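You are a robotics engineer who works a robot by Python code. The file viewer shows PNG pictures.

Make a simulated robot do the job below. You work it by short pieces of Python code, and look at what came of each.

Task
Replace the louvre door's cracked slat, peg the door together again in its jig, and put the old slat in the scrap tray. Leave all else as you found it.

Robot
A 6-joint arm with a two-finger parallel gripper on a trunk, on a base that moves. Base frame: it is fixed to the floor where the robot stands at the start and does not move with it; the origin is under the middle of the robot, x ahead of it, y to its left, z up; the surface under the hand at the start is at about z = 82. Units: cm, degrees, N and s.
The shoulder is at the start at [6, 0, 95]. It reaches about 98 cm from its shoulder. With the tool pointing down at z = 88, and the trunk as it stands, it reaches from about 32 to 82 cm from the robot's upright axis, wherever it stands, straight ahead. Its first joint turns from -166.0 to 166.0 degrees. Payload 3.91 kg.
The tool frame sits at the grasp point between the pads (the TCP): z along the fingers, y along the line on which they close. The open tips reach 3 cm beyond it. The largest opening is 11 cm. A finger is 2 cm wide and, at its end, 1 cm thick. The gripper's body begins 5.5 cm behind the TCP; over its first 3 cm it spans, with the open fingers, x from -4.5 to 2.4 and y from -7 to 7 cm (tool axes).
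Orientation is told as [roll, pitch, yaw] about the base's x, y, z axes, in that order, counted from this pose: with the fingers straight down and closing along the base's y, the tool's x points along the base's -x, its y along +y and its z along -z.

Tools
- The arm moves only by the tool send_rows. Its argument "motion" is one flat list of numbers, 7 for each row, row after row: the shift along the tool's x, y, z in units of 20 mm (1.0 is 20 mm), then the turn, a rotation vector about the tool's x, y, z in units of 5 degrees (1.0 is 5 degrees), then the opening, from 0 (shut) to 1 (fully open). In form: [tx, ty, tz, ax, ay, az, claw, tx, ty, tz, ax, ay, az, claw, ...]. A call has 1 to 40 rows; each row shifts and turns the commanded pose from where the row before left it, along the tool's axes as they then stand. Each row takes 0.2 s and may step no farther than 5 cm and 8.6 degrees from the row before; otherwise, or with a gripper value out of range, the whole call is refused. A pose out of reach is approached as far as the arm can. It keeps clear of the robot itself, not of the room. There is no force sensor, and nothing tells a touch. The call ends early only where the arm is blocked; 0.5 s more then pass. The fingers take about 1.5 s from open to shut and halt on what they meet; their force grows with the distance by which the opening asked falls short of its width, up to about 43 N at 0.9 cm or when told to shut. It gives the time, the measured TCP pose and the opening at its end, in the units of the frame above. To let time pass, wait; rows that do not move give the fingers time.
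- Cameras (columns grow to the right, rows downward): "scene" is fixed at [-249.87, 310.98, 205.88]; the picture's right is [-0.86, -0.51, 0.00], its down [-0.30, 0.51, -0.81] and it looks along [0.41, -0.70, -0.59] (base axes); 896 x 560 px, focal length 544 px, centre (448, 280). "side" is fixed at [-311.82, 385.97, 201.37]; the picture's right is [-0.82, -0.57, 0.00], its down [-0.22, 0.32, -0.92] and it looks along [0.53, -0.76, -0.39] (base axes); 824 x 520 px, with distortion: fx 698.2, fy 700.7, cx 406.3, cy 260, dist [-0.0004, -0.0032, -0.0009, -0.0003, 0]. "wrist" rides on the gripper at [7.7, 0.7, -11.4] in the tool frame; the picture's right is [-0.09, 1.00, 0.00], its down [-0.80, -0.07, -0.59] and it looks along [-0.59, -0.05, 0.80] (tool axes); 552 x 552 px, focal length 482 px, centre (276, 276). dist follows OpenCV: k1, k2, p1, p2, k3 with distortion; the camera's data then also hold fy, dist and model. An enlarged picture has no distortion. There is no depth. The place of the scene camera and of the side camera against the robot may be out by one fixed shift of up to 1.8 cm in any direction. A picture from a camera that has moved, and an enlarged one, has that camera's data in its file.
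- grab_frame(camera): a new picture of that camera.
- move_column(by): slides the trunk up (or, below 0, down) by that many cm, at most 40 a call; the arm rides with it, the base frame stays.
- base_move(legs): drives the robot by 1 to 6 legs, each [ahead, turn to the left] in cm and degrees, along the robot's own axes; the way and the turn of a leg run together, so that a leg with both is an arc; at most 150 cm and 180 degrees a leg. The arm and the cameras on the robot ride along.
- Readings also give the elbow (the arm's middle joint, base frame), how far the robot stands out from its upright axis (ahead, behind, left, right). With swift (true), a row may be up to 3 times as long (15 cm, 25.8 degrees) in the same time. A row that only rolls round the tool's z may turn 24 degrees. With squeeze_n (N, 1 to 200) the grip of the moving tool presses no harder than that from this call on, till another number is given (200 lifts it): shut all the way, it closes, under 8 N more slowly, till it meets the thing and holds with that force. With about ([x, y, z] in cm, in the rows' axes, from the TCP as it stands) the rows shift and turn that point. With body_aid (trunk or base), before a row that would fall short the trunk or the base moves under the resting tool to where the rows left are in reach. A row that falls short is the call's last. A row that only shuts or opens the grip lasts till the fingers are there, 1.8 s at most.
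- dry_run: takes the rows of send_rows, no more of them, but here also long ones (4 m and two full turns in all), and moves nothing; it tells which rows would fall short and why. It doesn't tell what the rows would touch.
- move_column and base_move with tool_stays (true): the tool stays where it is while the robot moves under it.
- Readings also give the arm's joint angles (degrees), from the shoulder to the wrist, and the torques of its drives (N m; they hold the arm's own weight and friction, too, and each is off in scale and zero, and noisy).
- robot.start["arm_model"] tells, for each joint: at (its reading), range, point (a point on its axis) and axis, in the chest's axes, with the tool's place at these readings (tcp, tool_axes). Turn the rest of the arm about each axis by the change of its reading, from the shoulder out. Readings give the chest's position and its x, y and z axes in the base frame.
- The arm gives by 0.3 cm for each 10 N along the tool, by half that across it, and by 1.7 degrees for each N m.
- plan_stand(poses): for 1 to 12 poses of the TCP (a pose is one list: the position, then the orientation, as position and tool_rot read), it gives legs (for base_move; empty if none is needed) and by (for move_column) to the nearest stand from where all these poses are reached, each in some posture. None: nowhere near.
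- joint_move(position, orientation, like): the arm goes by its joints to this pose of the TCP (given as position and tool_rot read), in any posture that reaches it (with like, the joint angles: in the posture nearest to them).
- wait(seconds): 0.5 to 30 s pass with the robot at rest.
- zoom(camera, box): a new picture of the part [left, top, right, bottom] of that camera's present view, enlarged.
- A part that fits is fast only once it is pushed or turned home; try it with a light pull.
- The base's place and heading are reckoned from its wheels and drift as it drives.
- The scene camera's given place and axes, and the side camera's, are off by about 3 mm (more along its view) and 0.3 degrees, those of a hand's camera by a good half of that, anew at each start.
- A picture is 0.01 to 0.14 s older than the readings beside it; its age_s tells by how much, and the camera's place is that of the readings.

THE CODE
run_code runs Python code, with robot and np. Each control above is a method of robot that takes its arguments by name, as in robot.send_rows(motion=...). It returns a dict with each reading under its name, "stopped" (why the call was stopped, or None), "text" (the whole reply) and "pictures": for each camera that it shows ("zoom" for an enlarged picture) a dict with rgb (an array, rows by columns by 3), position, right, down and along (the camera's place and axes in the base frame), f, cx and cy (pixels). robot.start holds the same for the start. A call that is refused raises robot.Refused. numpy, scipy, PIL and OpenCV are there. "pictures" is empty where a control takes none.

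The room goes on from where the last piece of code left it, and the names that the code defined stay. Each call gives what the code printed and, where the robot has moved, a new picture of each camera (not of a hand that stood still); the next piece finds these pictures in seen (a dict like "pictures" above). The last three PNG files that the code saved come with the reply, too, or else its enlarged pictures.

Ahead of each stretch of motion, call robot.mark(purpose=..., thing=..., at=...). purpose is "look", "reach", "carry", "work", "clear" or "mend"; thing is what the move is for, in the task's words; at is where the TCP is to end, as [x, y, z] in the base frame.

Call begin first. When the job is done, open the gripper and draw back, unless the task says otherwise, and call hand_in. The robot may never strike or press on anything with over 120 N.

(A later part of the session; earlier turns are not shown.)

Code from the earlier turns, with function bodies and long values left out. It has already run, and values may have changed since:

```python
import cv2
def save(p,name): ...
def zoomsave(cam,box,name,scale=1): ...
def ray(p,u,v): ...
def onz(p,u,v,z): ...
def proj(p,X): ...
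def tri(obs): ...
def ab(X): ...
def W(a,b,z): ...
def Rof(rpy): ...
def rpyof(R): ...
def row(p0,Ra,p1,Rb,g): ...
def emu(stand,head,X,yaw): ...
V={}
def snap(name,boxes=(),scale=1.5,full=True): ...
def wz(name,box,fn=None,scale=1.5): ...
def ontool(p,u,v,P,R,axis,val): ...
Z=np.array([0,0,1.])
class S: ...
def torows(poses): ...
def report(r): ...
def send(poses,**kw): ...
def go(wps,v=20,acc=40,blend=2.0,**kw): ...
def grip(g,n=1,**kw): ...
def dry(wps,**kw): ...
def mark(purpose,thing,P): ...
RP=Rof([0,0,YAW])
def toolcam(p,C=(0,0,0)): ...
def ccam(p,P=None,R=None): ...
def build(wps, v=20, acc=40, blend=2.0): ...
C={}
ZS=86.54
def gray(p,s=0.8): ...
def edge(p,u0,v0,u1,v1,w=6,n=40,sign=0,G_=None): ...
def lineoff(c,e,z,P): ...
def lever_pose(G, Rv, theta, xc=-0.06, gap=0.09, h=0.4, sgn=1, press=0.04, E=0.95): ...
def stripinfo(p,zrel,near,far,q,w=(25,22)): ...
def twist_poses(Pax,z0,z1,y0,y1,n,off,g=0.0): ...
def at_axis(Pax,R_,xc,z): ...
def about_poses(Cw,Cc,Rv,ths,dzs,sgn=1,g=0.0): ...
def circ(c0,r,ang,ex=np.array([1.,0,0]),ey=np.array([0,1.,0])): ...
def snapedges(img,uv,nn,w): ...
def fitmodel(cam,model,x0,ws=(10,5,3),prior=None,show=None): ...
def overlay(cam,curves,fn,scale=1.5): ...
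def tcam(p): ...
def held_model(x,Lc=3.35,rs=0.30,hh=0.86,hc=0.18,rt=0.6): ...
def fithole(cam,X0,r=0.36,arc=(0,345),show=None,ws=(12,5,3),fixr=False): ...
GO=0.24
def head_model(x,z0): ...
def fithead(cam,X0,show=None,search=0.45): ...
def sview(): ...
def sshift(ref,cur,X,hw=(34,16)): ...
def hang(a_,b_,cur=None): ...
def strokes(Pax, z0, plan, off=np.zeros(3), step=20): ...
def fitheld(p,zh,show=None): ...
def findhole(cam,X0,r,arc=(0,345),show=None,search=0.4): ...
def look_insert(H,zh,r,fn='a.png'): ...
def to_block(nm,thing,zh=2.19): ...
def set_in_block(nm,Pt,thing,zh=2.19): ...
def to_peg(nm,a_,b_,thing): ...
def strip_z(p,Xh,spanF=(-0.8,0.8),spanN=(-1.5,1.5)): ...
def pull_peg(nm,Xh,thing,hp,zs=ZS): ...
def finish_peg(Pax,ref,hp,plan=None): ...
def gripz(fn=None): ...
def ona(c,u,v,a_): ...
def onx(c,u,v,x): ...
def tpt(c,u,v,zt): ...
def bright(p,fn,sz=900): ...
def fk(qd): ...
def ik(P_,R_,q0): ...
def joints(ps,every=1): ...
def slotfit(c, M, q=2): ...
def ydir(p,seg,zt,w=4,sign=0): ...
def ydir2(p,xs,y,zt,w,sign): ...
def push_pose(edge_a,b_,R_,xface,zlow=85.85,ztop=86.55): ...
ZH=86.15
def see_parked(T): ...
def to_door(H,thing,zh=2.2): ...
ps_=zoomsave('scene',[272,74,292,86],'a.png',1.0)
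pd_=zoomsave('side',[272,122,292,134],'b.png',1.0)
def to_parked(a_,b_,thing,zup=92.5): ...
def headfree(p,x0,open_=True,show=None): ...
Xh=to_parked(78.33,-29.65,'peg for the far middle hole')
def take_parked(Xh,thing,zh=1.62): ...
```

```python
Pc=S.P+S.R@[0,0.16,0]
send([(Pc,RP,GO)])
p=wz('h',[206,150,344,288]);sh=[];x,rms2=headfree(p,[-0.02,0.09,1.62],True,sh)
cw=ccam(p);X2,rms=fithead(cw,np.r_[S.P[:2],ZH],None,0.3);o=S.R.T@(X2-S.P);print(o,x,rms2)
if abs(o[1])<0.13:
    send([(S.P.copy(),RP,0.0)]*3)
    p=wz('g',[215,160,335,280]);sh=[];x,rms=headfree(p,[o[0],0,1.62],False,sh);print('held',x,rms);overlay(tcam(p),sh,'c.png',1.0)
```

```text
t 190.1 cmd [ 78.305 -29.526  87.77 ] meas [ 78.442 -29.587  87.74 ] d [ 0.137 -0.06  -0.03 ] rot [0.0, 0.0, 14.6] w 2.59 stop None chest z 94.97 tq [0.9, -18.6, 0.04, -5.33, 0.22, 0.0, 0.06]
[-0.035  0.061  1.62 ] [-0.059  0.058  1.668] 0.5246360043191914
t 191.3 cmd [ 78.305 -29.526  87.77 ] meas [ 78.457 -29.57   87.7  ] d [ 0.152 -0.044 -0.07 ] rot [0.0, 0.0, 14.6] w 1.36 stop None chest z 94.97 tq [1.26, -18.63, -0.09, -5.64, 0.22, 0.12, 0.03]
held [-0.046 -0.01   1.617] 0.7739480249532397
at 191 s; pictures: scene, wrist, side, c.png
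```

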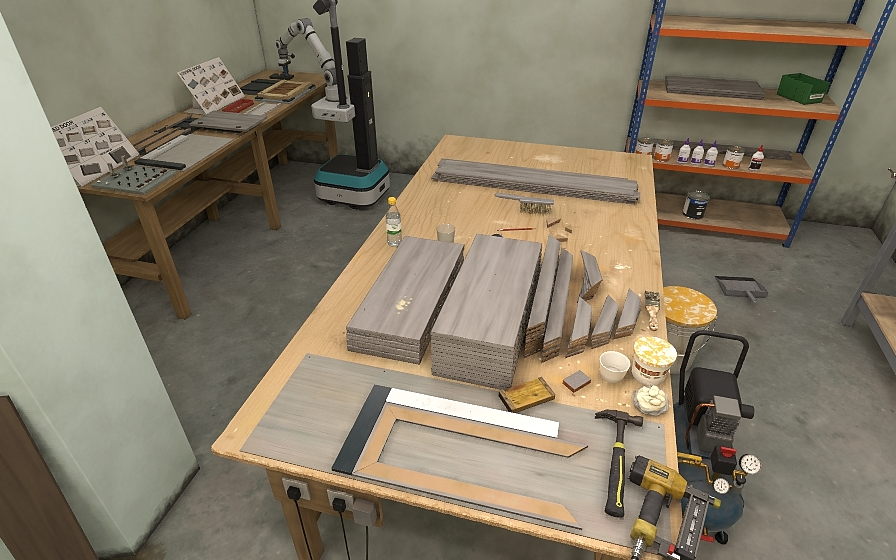

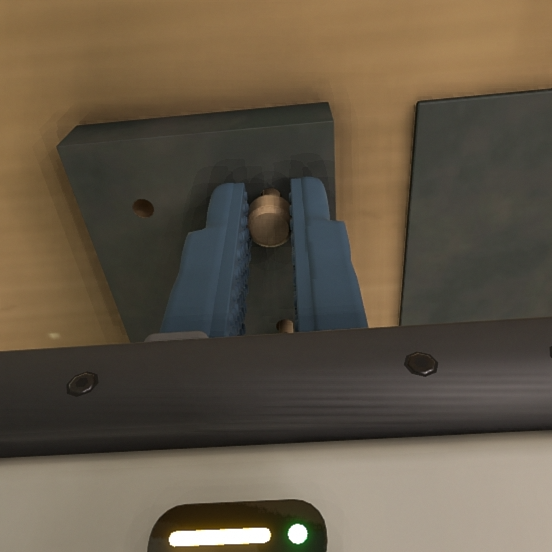

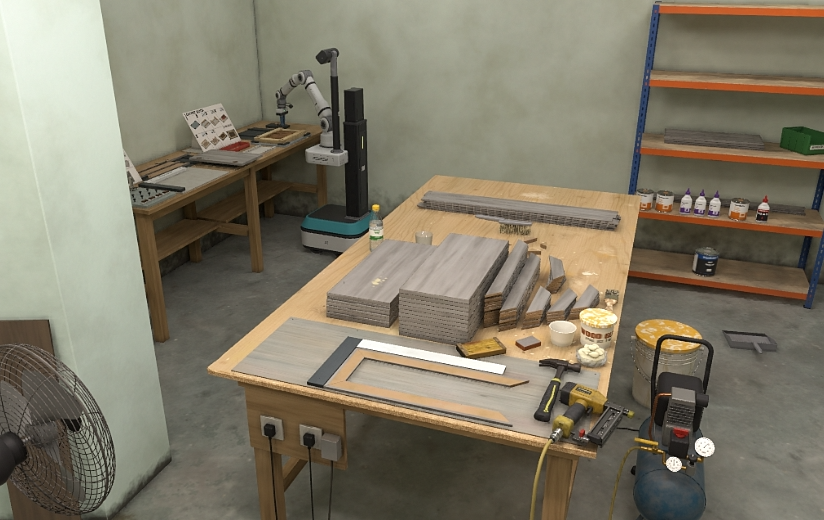

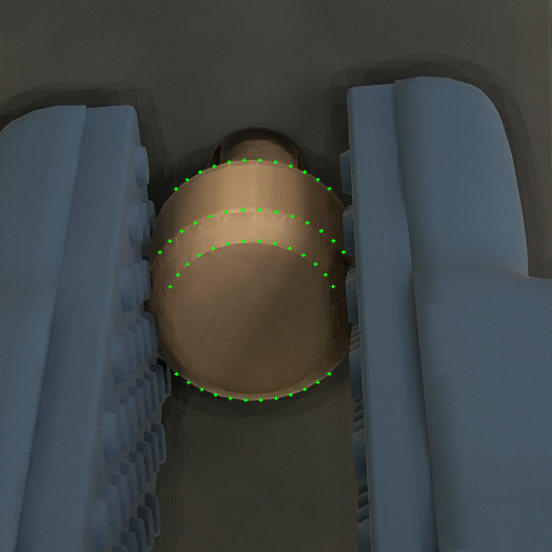

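```python
def to_door(H,thing,zh):
    zt=ZS+zh+3.7;T=np.r_[H[:2],zt+0.9];P0_=S.P.copy()
    mark('carry',thing,np.r_[H[:2],ZS+3.15])
    go([dict(P=np.r_[P0_[:2],90.0],v=7,blend=0.2),dict(P=np.r_[P0_[:2],94.2],blend=1.9,v=15),dict(P=np.r_[T[:2],94.6],blend=1.4),dict(P=T,v=6)],v=22,acc=25)
    assert S.last['width']>1.2
    return look_insert(np.r_[H[:2],ZS],zh,0.34)
def look_insert(H,zh,r,fn='a.png',arc=(-105,115),search=0.4):
    p=wz('li',[210,135,335,260]);sh=[]
    x,tip,rms=fitheld(p,zh,sh);cw=ccam(p)
    Hh,rms2=findhole(cw,H,r,arc,sh,search);overlay(cw,sh,fn,1.4)
    Pt=Hh-S.R@tip
    print('held',x,'tip',tip,round(rms,2),'hole',ab(Hh),round(rms2,2),'corr',ab(Pt-S.P)[:2])
    return Hh,Pt
zh=1.62
Hh,Pt=to_door(W(70.38,4.6,ZS),'peg, into the far middle hole',zh)
```

```text
t 194.9 cmd [70.38  4.6  92.76] meas [70.478  4.774 92.71 ] d [ 0.098  0.174 -0.05 ] rot [0.0, 0.0, 14.6] w 1.36 stop None chest z 94.98 tq [1.46, -12.76, -0.01, -5.17, 0.33, 0.04, -0.01]
held [-0.096 -0.018  0.068  0.007] tip [0.148 0.008 0.   ] 0.45 hole [70.516  4.499 86.54 ] 0.16 corr [ 0.284 -0.109]
at 195 s; pictures: scene, wrist, side, a.png
```

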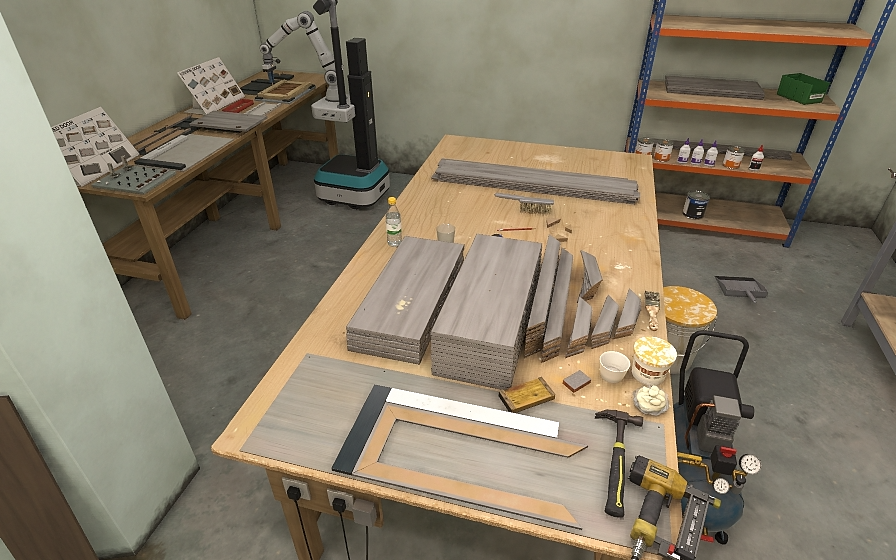

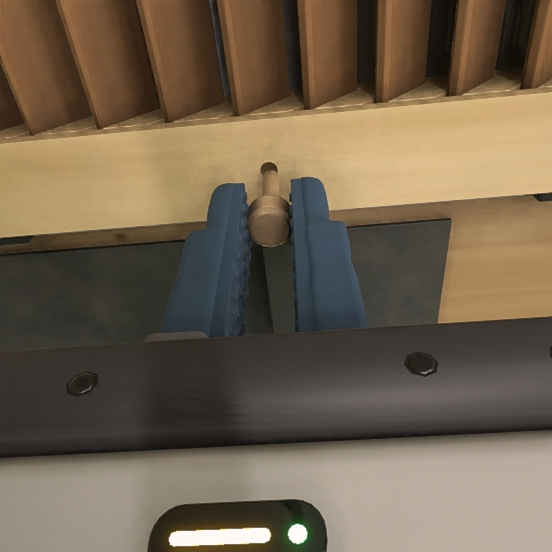

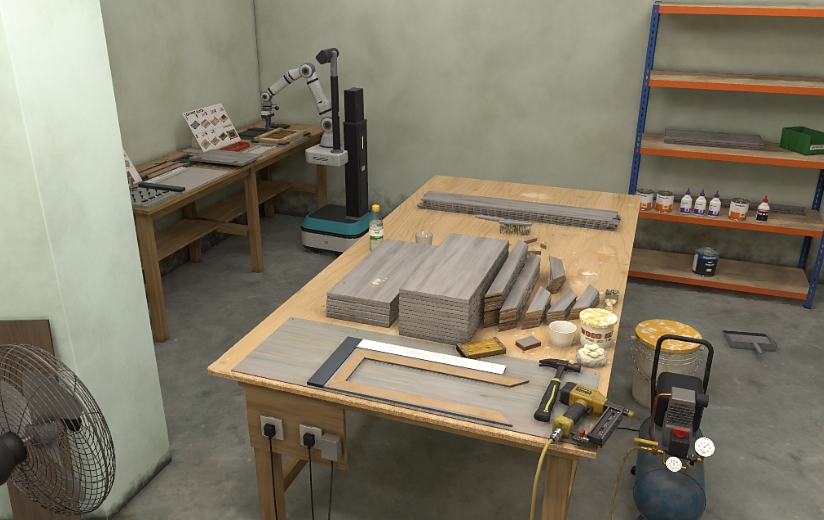

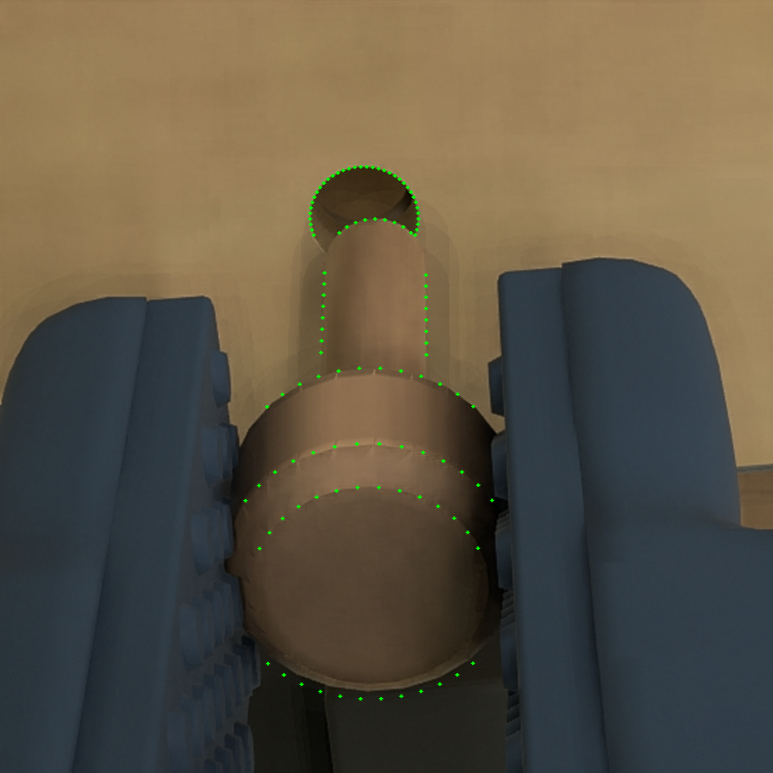

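```python
from scipy.spatial.transform import Rotation as Rot
def pegframe(cam,c0,d):
    d=np.array(d,float);d/=np.linalg.norm(d)
    v=np.array(cam['position'])-c0;e1=v-d*(v@d);e1/=np.linalg.norm(e1);e2=np.cross(d,e1)
    return d,e1,e2
def cir(c,r,ang,e1,e2):
    a_=np.radians(ang);return c+r*(np.cos(a_)[:,None]*e1+np.sin(a_)[:,None]*e2)
def peg_held(cam,c0,d,s0=2.0):
    d,e1,e2=pegframe(cam,c0,d)
    L=np.linspace
    cs=[cir(c0,.6,L(-65,65,14),e1,e2),cir(c0+d*.15,.75,L(-55,55,14),e1,e2),cir(c0+d*.15,.75,L(135,225,14),e1,e2),cir(c0+d*.862,.75,L(-45,45,14),e1,e2),cir(c0+d*3.315,.296,L(-45,45,10),e1,e2)]
    for sg in (1,-1): cs.append(np.array([c0+d*t+.296*(np.cos(np.radians(88))*e1+sg*np.sin(np.radians(88))*e2) for t in L(s0,3.2,8)]))
    return cs
def fitheld2(p,x0,show=None,zprior=None):
    c=tcam(p)
    md=lambda x:peg_held(c,np.array(x[:3]),[x[3],x[4],1.0])
    x,rms=fitmodel(c,md,x0,ws=(7,4,3,3),show=show,prior=None if zprior is None else [9,9,zprior,9,9])
    d=np.array([x[3],x[4],1.0]);d/=np.linalg.norm(d)
    return x,d,rms
sh=[];x,d,rms=fitheld2(V['li'],[-0.096,-0.018,1.62,0.068,0.007],sh);print(x,rms,np.degrees(np.arctan(x[3:])),x[:3]+3.6*d)
overlay(tcam(V['li']),sh,'a.png',1.4)
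x2,d2,rms=fitheld2(V['li'],[-0.096,-0.018,1.62,0.068,0.007],None,0.001);print(x2,rms,np.degrees(np.arctan(x2[3:])),x2[:3]+3.6*d2)
zoomsave('side',[270,118,300,137],'b.png',1.2)
```

```text
[-0.078 -0.013  1.626  0.065  0.006] 0.2637493186663975 [3.743 0.344] [0.157 0.009 5.218]
[-0.075 -0.012  1.62   0.065  0.006] 0.2620221608537499 [3.735 0.341] [0.159 0.009 5.212]
at 195 s; pictures: a.png, b.png
```

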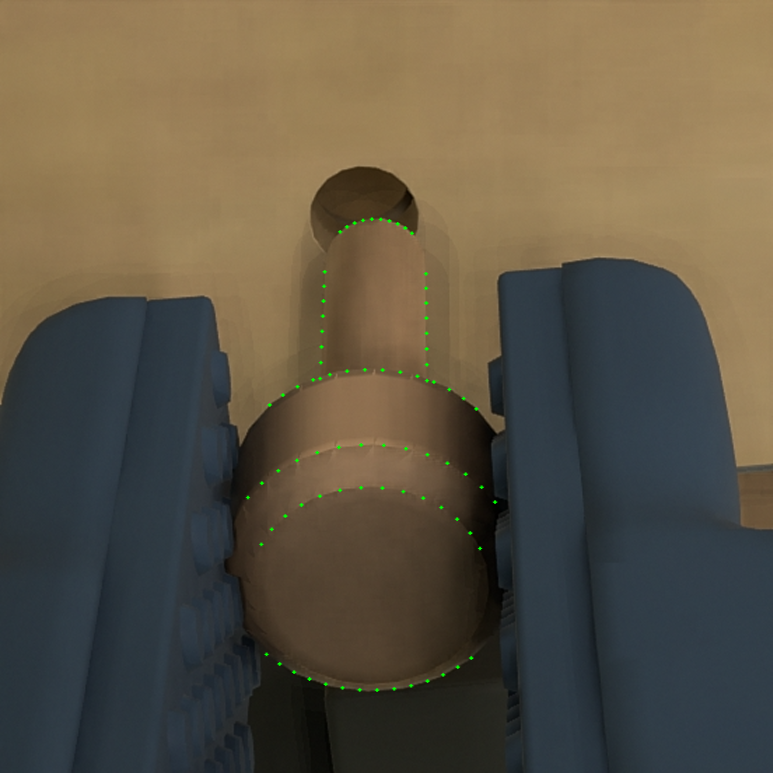

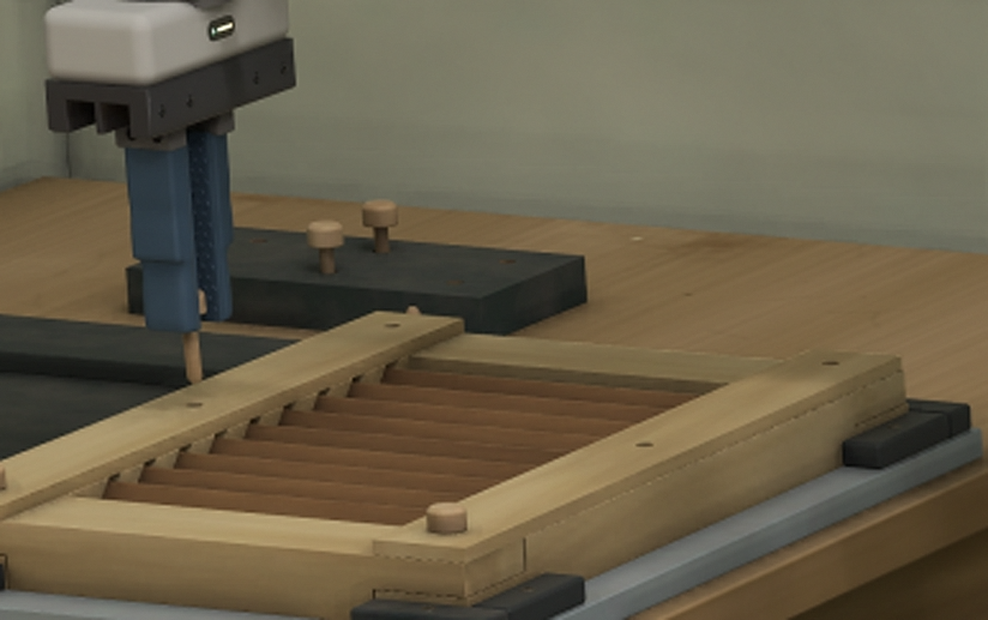

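```python
def upright(d,R0_=None):
    R0_=RP if R0_ is None else R0_
    dw=R0_@d;ax=np.cross(dw,-Z);s_=np.linalg.norm(ax)
    return Rot.from_rotvec(ax/s_*np.arctan2(s_,dw@-Z)).as_matrix()@R0_ if s_>1e-6 else R0_
def look2(H,x0,fn='a.png',arc=(-80,90),search=0.3,r=0.34):
    p=wz('li',[210,135,335,260]);sh=[]
    x,d,rms=fitheld2(p,x0,sh,0.003);cw=ccam(p)
    Hh,rms2=findhole(cw,H,r,arc,sh,search);overlay(cw,sh,fn,1.4)
    tip=x[:3]+3.7*d;Tw=S.P+S.R@tip
    print('held',x,round(rms,2),'tip',ab(Tw),'hole',ab(Hh),round(rms2,2),'corr',ab(Hh-Tw)[:2])
    return Hh,x,d,tip
xh=x;tip=x[:3]+3.7*d;RU=upright(d)
P1=np.r_[Hh[:2],ZS+0.3]-RU@tip
print(ab(P1),rpyof(RU))
go([dict(P=P1,R=RU)],v=2.0)
Hh,xh,d,tip=look2(Hh,xh)
```

```text
[70.331  4.522 92.157] [-0.344 -3.743 14.761]
t 196.5 cmd [70.331  4.522 92.157] meas [70.583  4.622 92.2  ] d [0.252 0.1   0.043] rot [-0.2, -3.6, 14.5] w 1.36 stop None chest z 94.97 tq [1.37, -12.85, -0.09, -5.26, 0.12, 0.01, 0.06]
held [-0.079 -0.012  1.626  0.067  0.005] 0.39 tip [70.511  4.498 86.84 ] hole [70.311  4.648 86.54 ] 0.04 corr [-0.2   0.15]
at 197 s; pictures: scene, wrist, side, a.png
```

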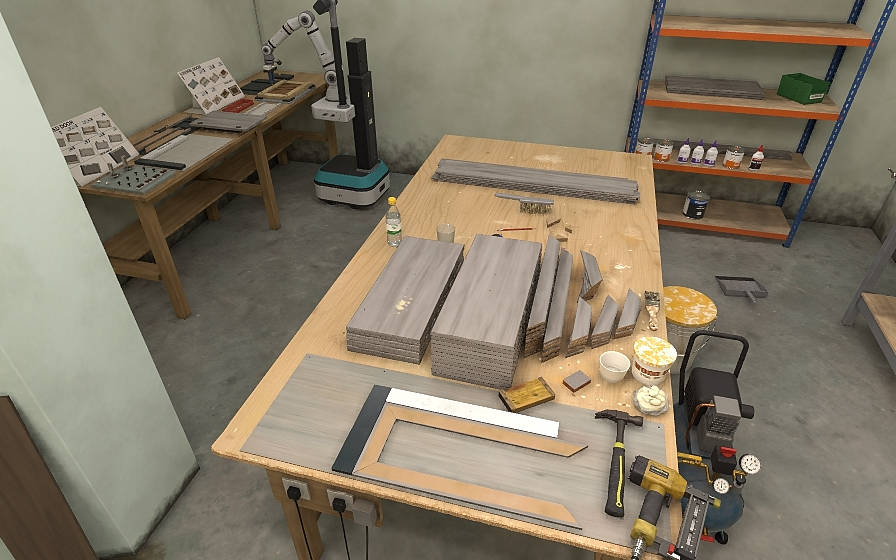

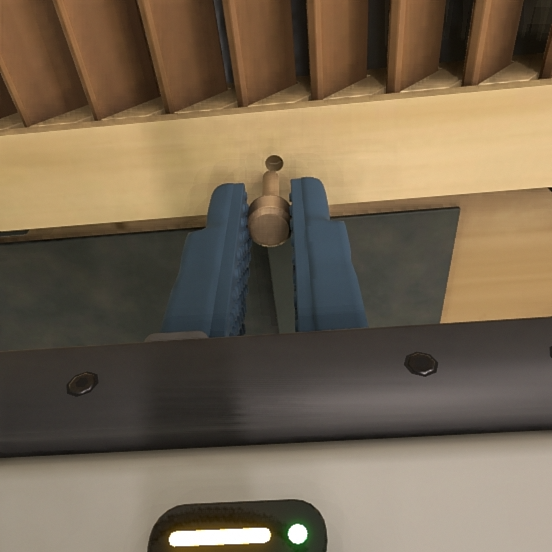

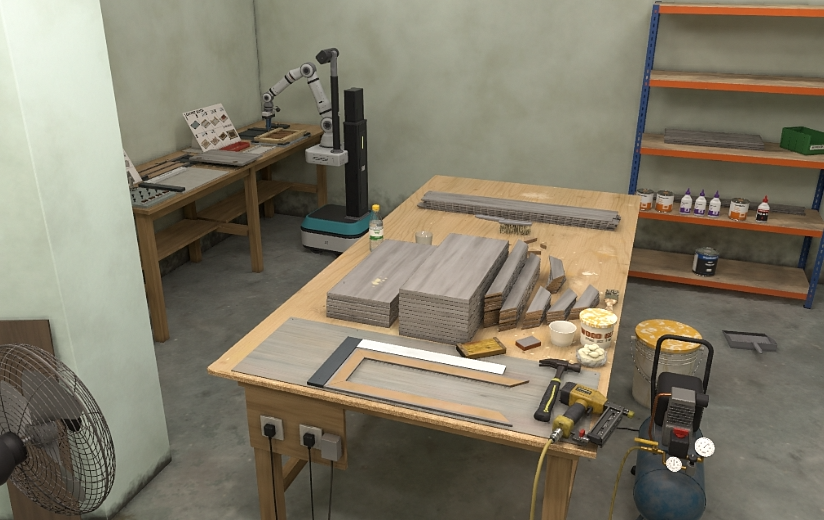

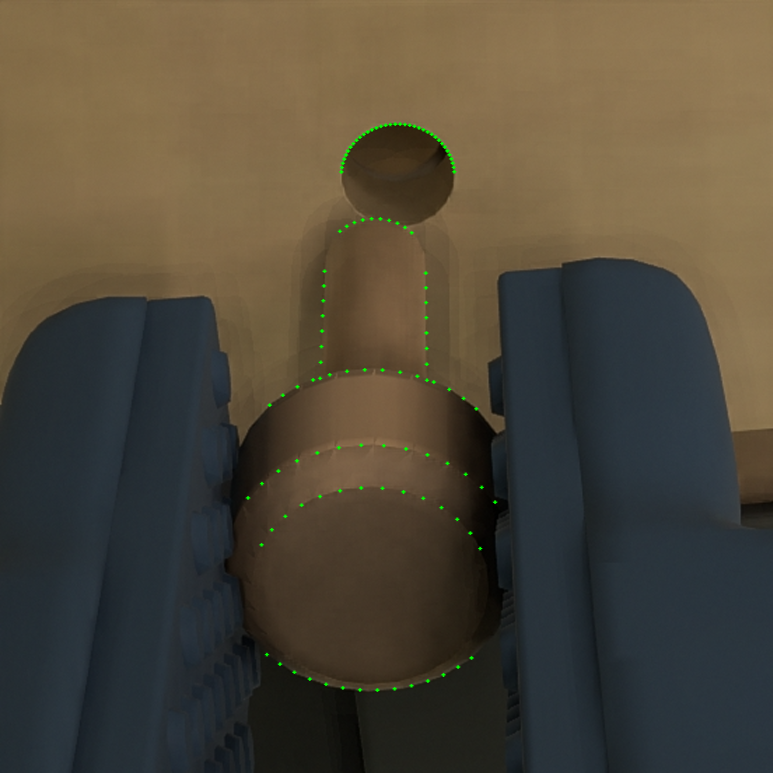

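```python
Ht=W(70.345,4.61,ZS)
def tipP(H,z,R_=None):
    R_=S.R if R_ is None else R_
    return np.r_[H[:2],z]-R_@tip
send([(tipP(Ht,ZS+0.2),S.R,0.0),(tipP(Ht,ZS+0.08),S.R,0.0)])
Hh,xh,d,tip=look2(Hh,xh,arc=(-60,70))
```

```text
t 197.2 cmd [70.165  4.633 91.937] meas [70.324  4.659 91.99 ] d [0.159 0.026 0.053] rot [-0.2, -3.6, 14.5] w 1.36 stop None chest z 94.97 tq [1.29, -12.19, -0.14, -5.35, 0.3, -0.08, -0.01]
held [-0.079 -0.011  1.626  0.066  0.005] 0.26 tip [70.348  4.61  86.62 ] hole [70.445  4.613 86.54 ] 0.13 corr [0.097 0.004]
at 197 s; pictures: scene, wrist, side, a.png
```

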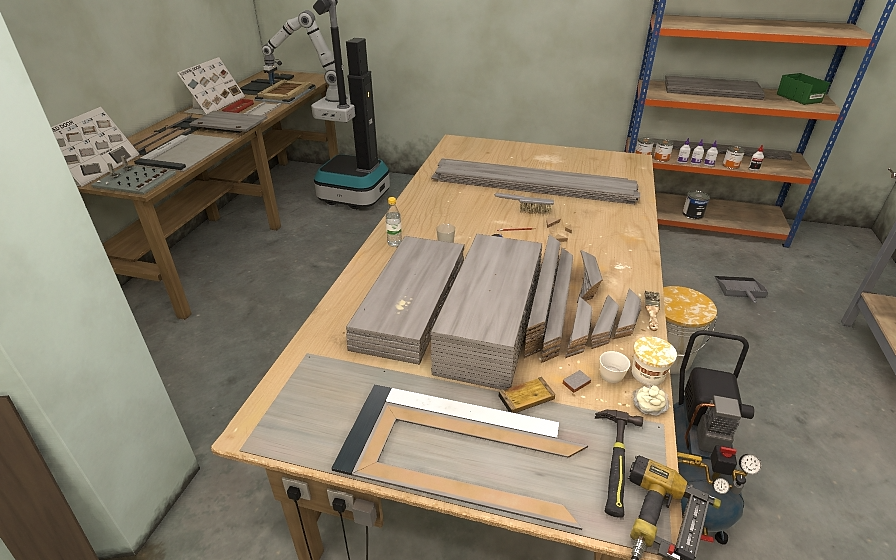

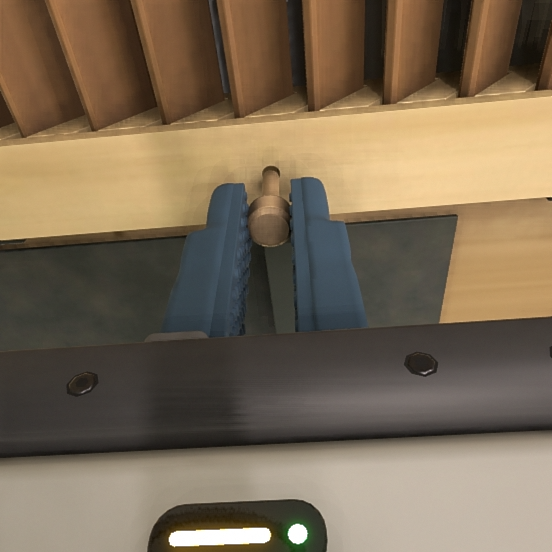

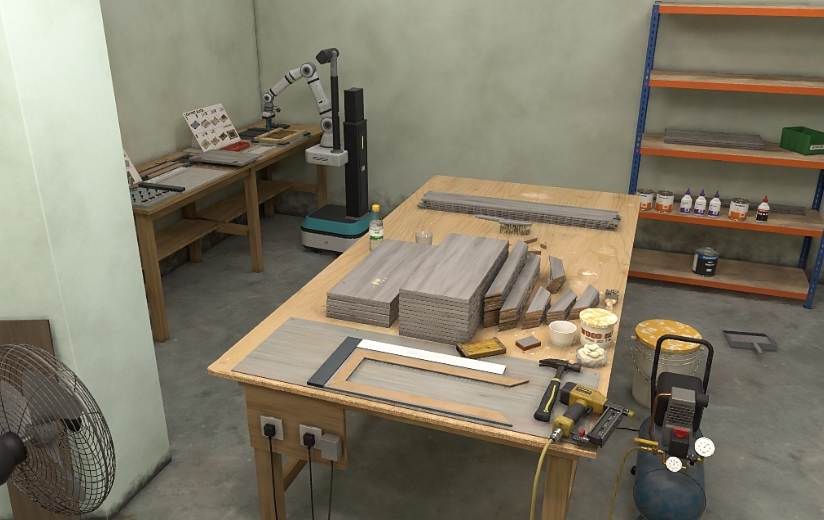

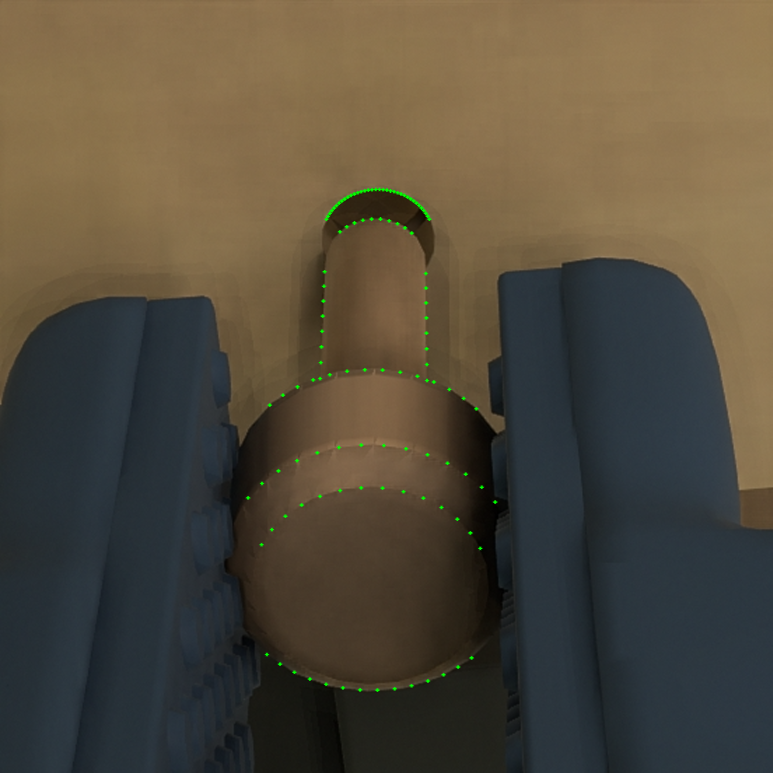

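```python
def push_in(Ht,thing,first=1.1,zend=ZS+2.9):
    mark('work',thing,np.r_[tipP(Ht,ZS)[:2],zend])
    z0=(S.P+S.R@tip)[2]
    send([(tipP(Ht,z),S.R,0.0) for z in (z0-0.12,ZS-0.3,ZS-0.65,ZS-first)])
    p=wz('li',[210,135,335,260],'b.png',1.2)
    dz=S.last['position'][2]-S.P[2]
    x,rms=fitmodel(tcam(p),lambda x:peg_held(tcam(p),np.array([x[0],x[1],xh[2]]),[x[2],x[3],1.0])[:4],xh[[0,1,3,4]],ws=(7,4,3));print('head',x,rms,'dz',dz)
    if dz>0.25: return False
    zs=np.linspace(S.P[2],zend,5)[1:]
    send([(np.r_[S.P[:2],z],S.R,0.0) for z in zs])
    wz('li',[210,135,335,260],'a.png',1.2)
    return True
print(push_in(W(70.40,4.61,ZS),'peg, into the far middle hole'))
zoomsave('side',[270,118,300,137],'c.png',1.2)
```

```text
t 198.4 cmd [70.217  4.633 90.757] meas [70.365  4.503 90.94 ] d [ 0.148 -0.13   0.183] rot [-0.1, -3.6, 14.5] w 1.36 stop None chest z 94.98 tq [1.45, -11.81, 0.18, -4.55, -0.04, 0.17, 0.03]
head [-0.085 -0.014  0.078  0.009] 0.4038669791982149 dz 0.18300782912163527
t 199.5 cmd [70.217  4.633 89.44 ] meas [70.386  4.581 89.99 ] d [ 0.169 -0.053  0.55 ] rot [0.0, -3.7, 14.6] w 1.36 stop None chest z 95.04 tq [1.93, -9.2, -0.07, -3.03, -0.28, -0.54, 0.05]
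True
at 200 s; pictures: scene, wrist, side, b.png, a.png, c.png
```

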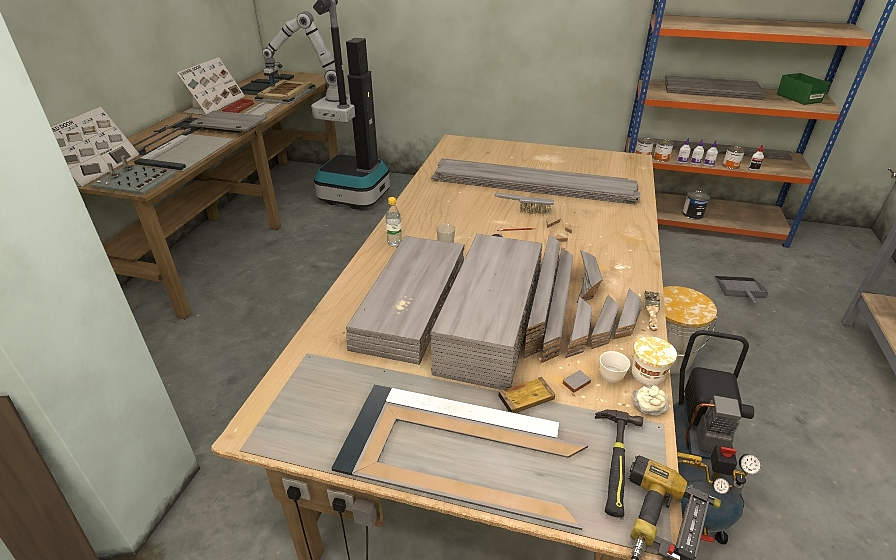

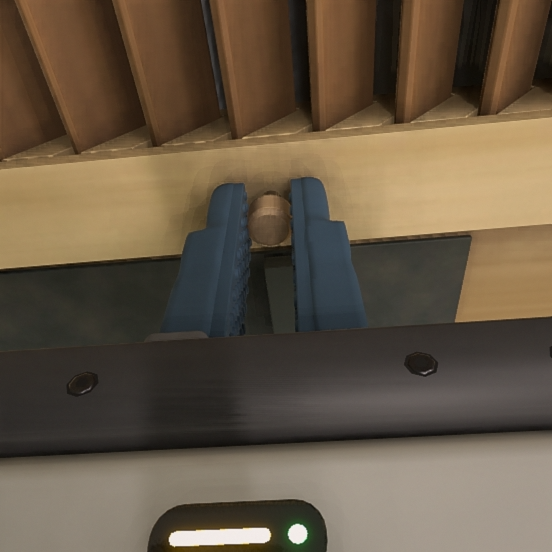

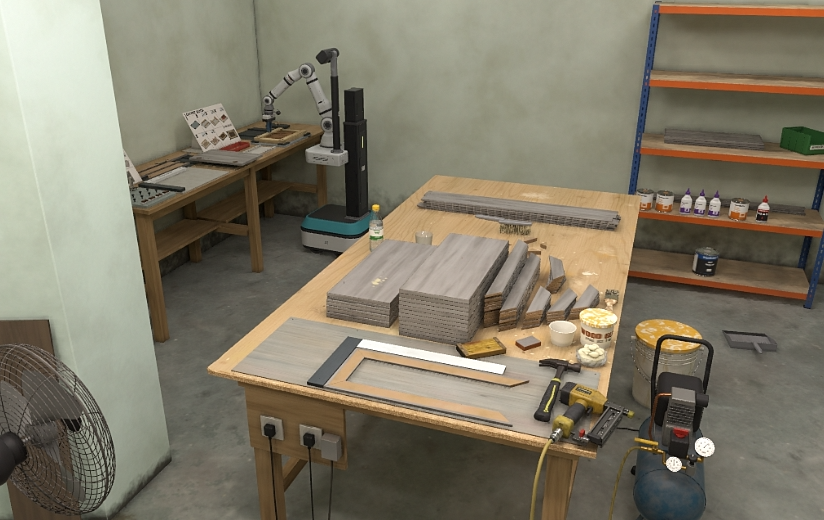

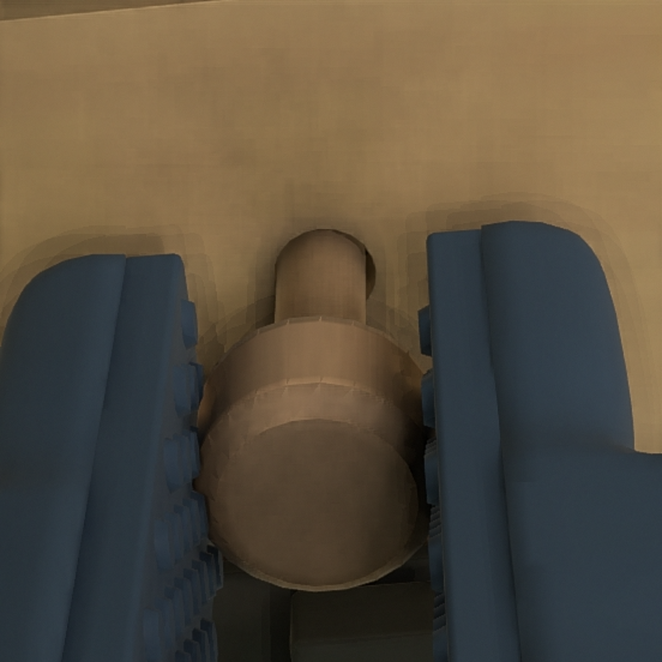

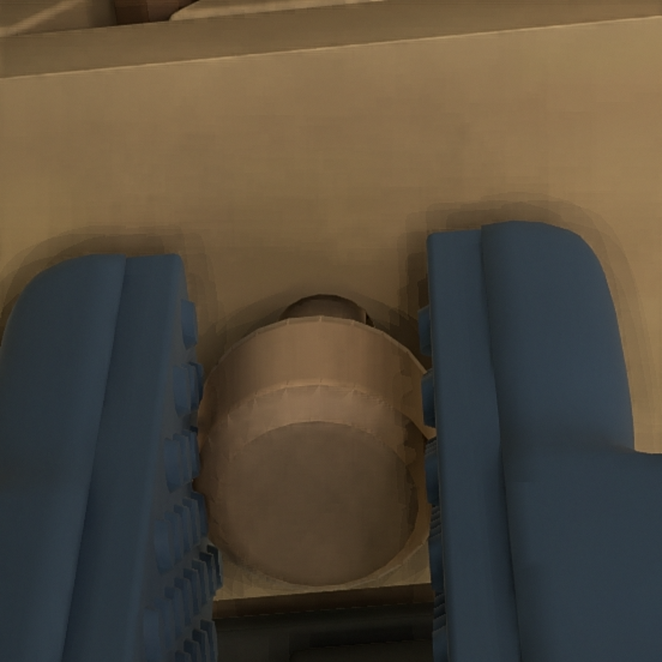

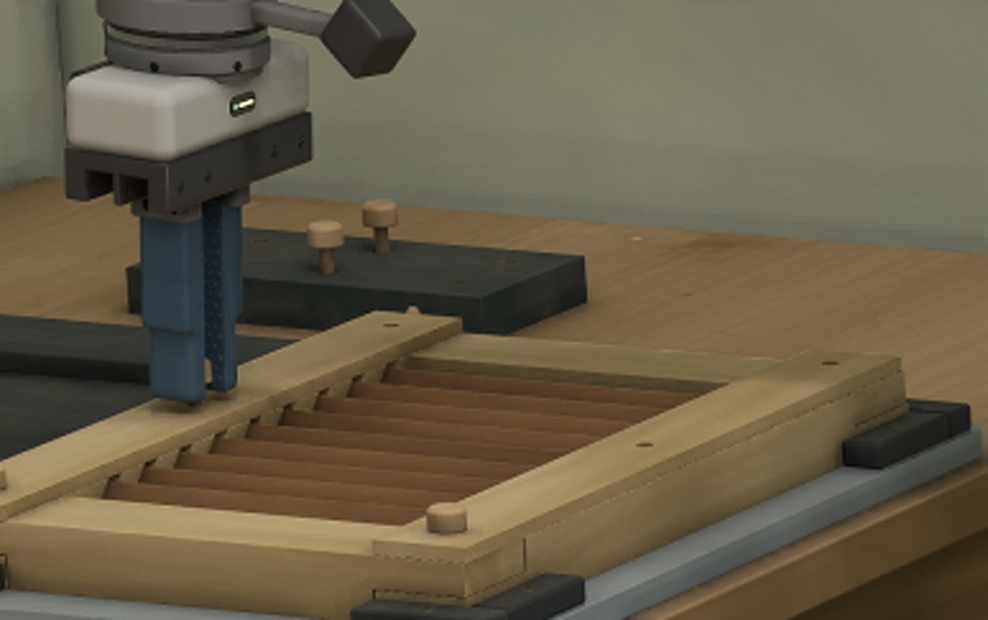

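```python
GR=0.2
def regrip_top(H,thing,zh_now):
    zm=S.last['position'][2]+0.05;ztop=zm-zh_now
    G=np.r_[H[:2],ztop+2.3]
    mark('work',thing,np.r_[H[:2],ZS+3.2])
    Ru=S.R.copy();Pu=np.r_[S.P[:2],zm-0.1]
    send([(Pu,Ru,0.0),(Pu,Ru,GR),(G,RP,GR)])
    p=wz('h',[206,140,344,278]);sh=[];cw=ccam(p);X2,rms=fithead(cw,np.r_[G[:2],ztop],None,0.3);o=S.R.T@(X2-S.P)
    x,rms2=headfree(p,o,True,sh);print('head',ab(X2),rms,o,'free',x,rms2);overlay(cw,sh,'b.png',0.9)
    return x
x=regrip_top(W(70.40,4.58,ZS),'far middle peg, pressed home',1.62)
```

```text
t 200.8 cmd [70.4   4.58 90.72] meas [70.588  4.641 90.89 ] d [0.188 0.061 0.17 ] rot [0.1, -0.2, 14.6] w 2.24 stop None chest z 94.92 tq [1.08, -12.8, -0.07, -5.43, 0.22, 0.15, 0.06]
head [70.335  4.54  88.42 ] 1.1912547039766492 [ 0.065 -0.04   2.3  ] free [-0.028 -0.048  2.501] 0.7417702880979136
at 201 s; pictures: scene, wrist, side, b.png
```

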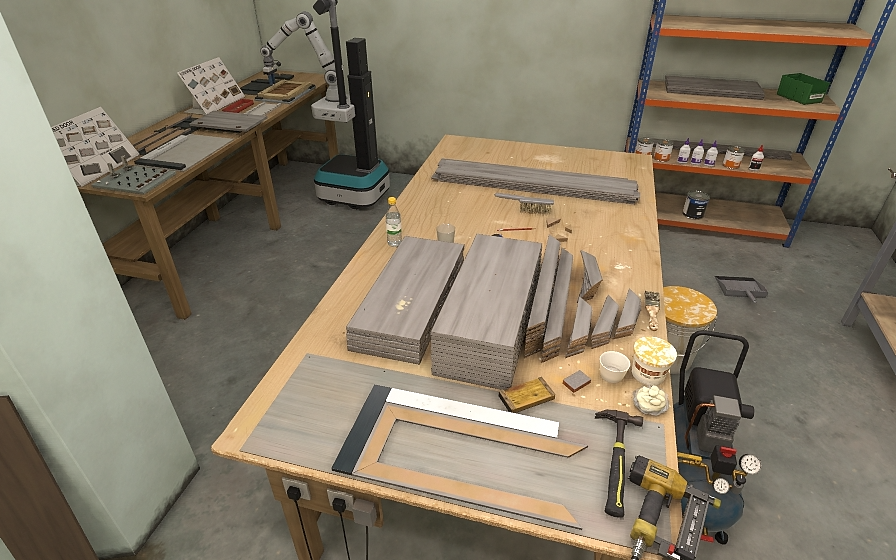

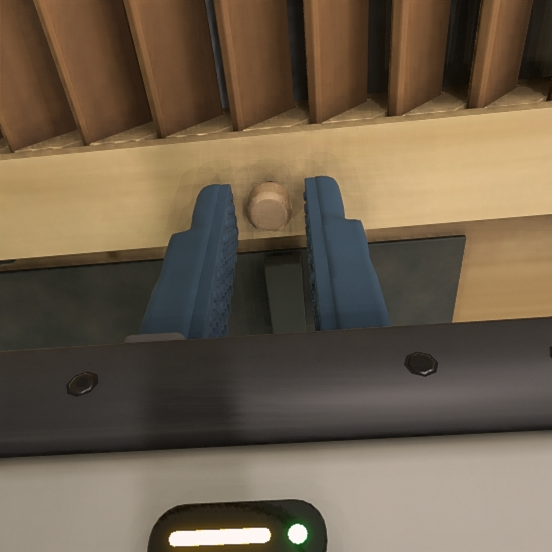

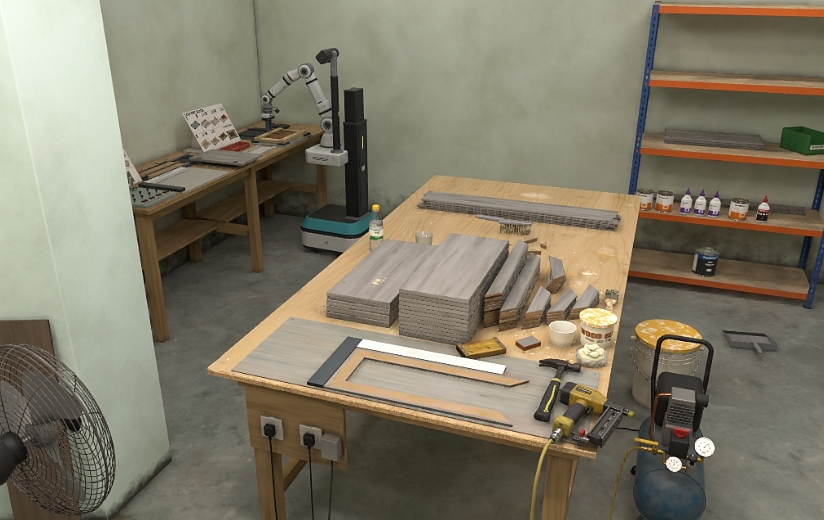

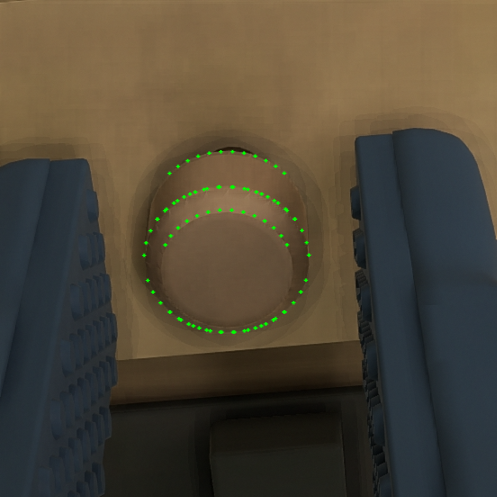

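```python
def shut_on(x,want=2.28,k=0.7):
    G=S.P+S.R@np.array([0,0.6*x[1],k*(x[2]-want)])
    send([(G,RP,GR),(G,RP,0.0),(G,RP,0.0)],squeeze_n=200)
    p=wz('g',[215,140,335,260]);sh=[];x2,rms=headfree(p,[x[0],0,want],False,sh);print('held',x2,rms);overlay(tcam(p),sh,'b.png',1.0)
    return x2
def press_home(x2,zs=ZS,over=0.9):
    zhome=zs+0.9+x2[2]
    n=max(3,int(np.ceil((S.P[2]-zhome+over)/0.4)))
    send([(np.r_[S.P[:2],z],RP,0.0) for z in np.linspace(S.P[2],zhome-over,n+1)[1:]])
    p=wz('g',[215,140,335,260]);sh=[];x3,rms=headfree(p,x2,False,sh);print('pressed',x3,rms,'head top by readings',S.last['position'][2]+0.05-x3[2]);overlay(tcam(p),sh,'a.png',1.2)
    return x3
x2=shut_on(x)
if 2.1<x2[2]<2.42: x3=press_home(x2)
zoomsave('side',[270,118,300,137],'c.png',1.2)
```

```text
t 201.9 cmd [70.4    4.551 90.565] meas [70.597  4.597 90.76 ] d [0.197 0.046 0.195] rot [-0.2, -0.1, 14.6] w 1.34 stop None chest z 94.92 tq [0.73, -13.08, -0.08, -4.94, 0.5, 0.18, 0.04]
held [-0.015 -0.028  2.389] 1.0210530590158375
t 203.1 cmd [70.4    4.551 88.929] meas [70.521  4.545 89.71 ] d [ 0.121 -0.006  0.781] rot [0.1, -0.1, 14.7] w 1.34 stop None chest z 94.98 tq [1.08, -6.96, 0.07, -1.32, 0.31, -0.13, 0.01]
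pressed [-0.066 -0.028  2.472] 0.5392646301785122 head top by readings 87.2881479264461
at 203 s; pictures: scene, wrist, side, b.png, a.png, c.png
```

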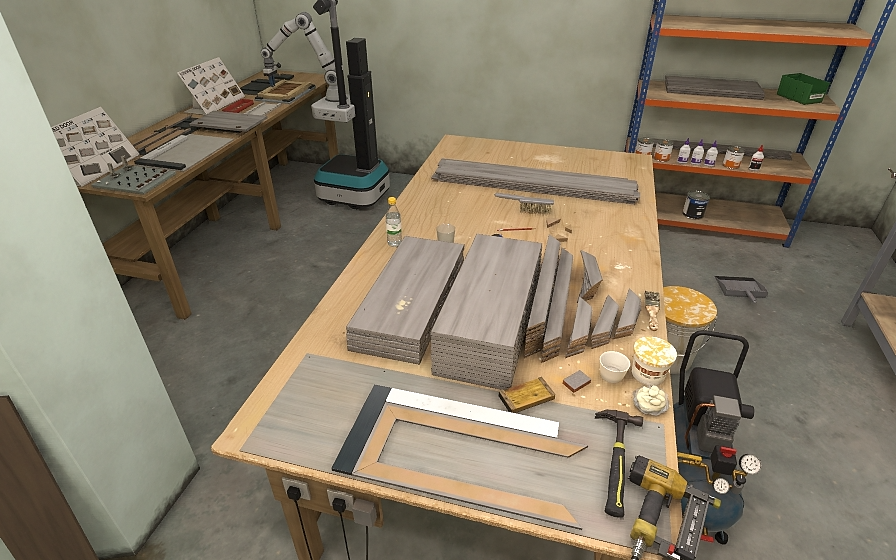

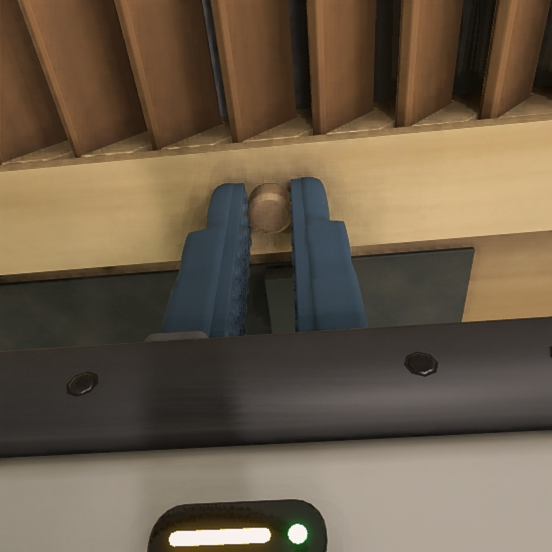

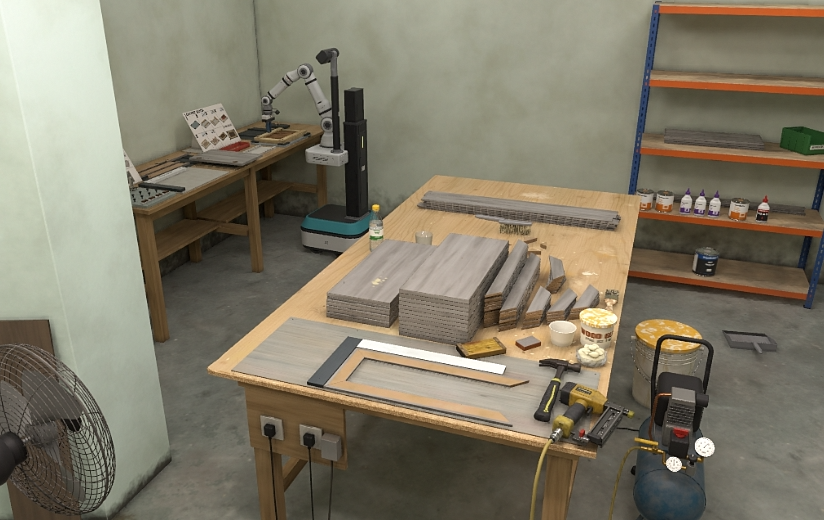

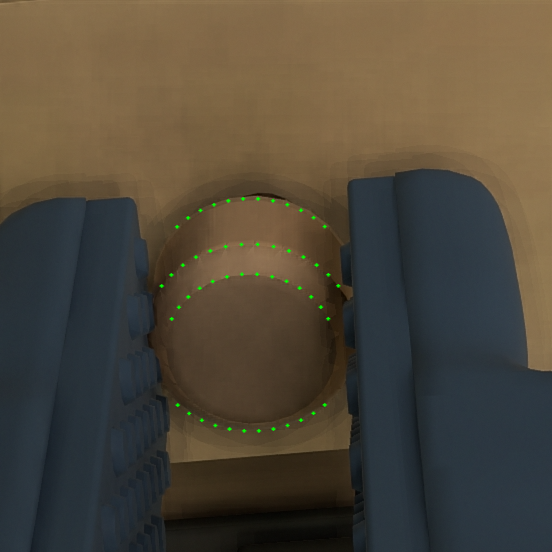

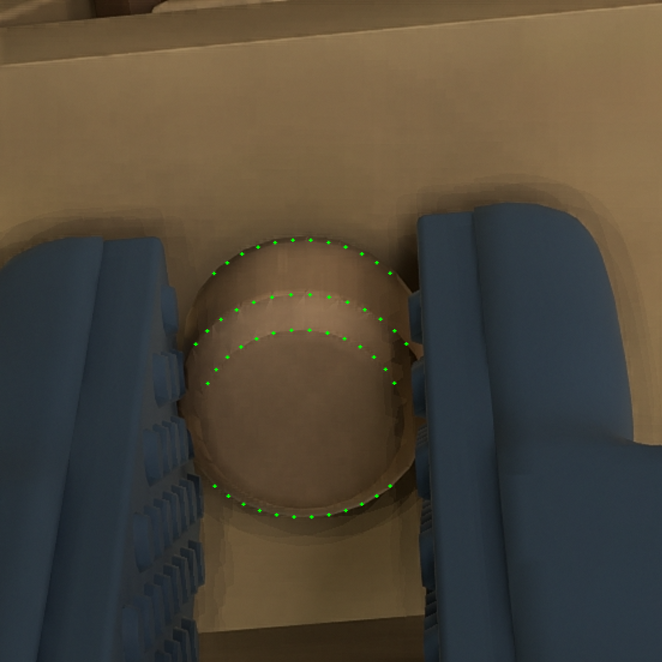

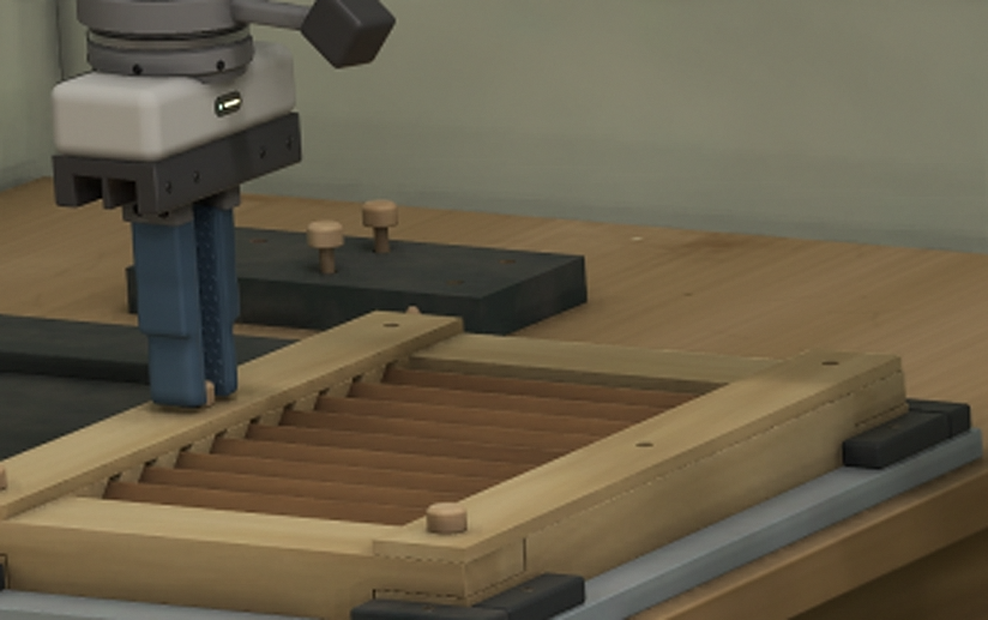

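```python
def wshift(p0,p1,box=(20,20,530,110)):
    g0=np.asarray(p0['rgb']).astype(np.float32).mean(2);g1=np.asarray(p1['rgb']).astype(np.float32).mean(2)
    l,t,r,b=box
    (dx,dy),q=cv2.phaseCorrelate(g0[t:b,l:r],g1[t:b,l:r],cv2.createHanningWindow((r-l,b-t),cv2.CV_32F))
    return round(dx,2),round(dy,2),round(q,2)
def wfull(): return robot.grab_frame(camera='wrist')['pictures']['wrist']
g0=V['g'];f0=wz('w0',[150,60,390,300])
send([(S.P-Z*0.25,RP,0.0),(S.P-Z*0.5,RP,0.0)])
f1=wz('w1',[150,60,390,300],'a.png',1.4);print('slats/strip shift px',wshift(f0,f1,(20,20,530,230)))
p=wz('g',[215,140,335,260]);print('head shift',wshift(g0,p,(170,180,340,450)))
```

```text
t 203.7 cmd [70.4    4.551 88.429] meas [70.529  4.419 89.63 ] d [ 0.129 -0.133  1.201] rot [0.0, -0.2, 14.6] w 1.37 stop None chest z 94.98 tq [1.36, -4.27, -0.17, 0.31, 0.4, -0.14, -0.02]
slats/strip shift px (-1.36, 5.71, 0.67)
head shift (-0.99, 14.94, 0.5)
at 204 s; pictures: scene, wrist, side, a.png
```

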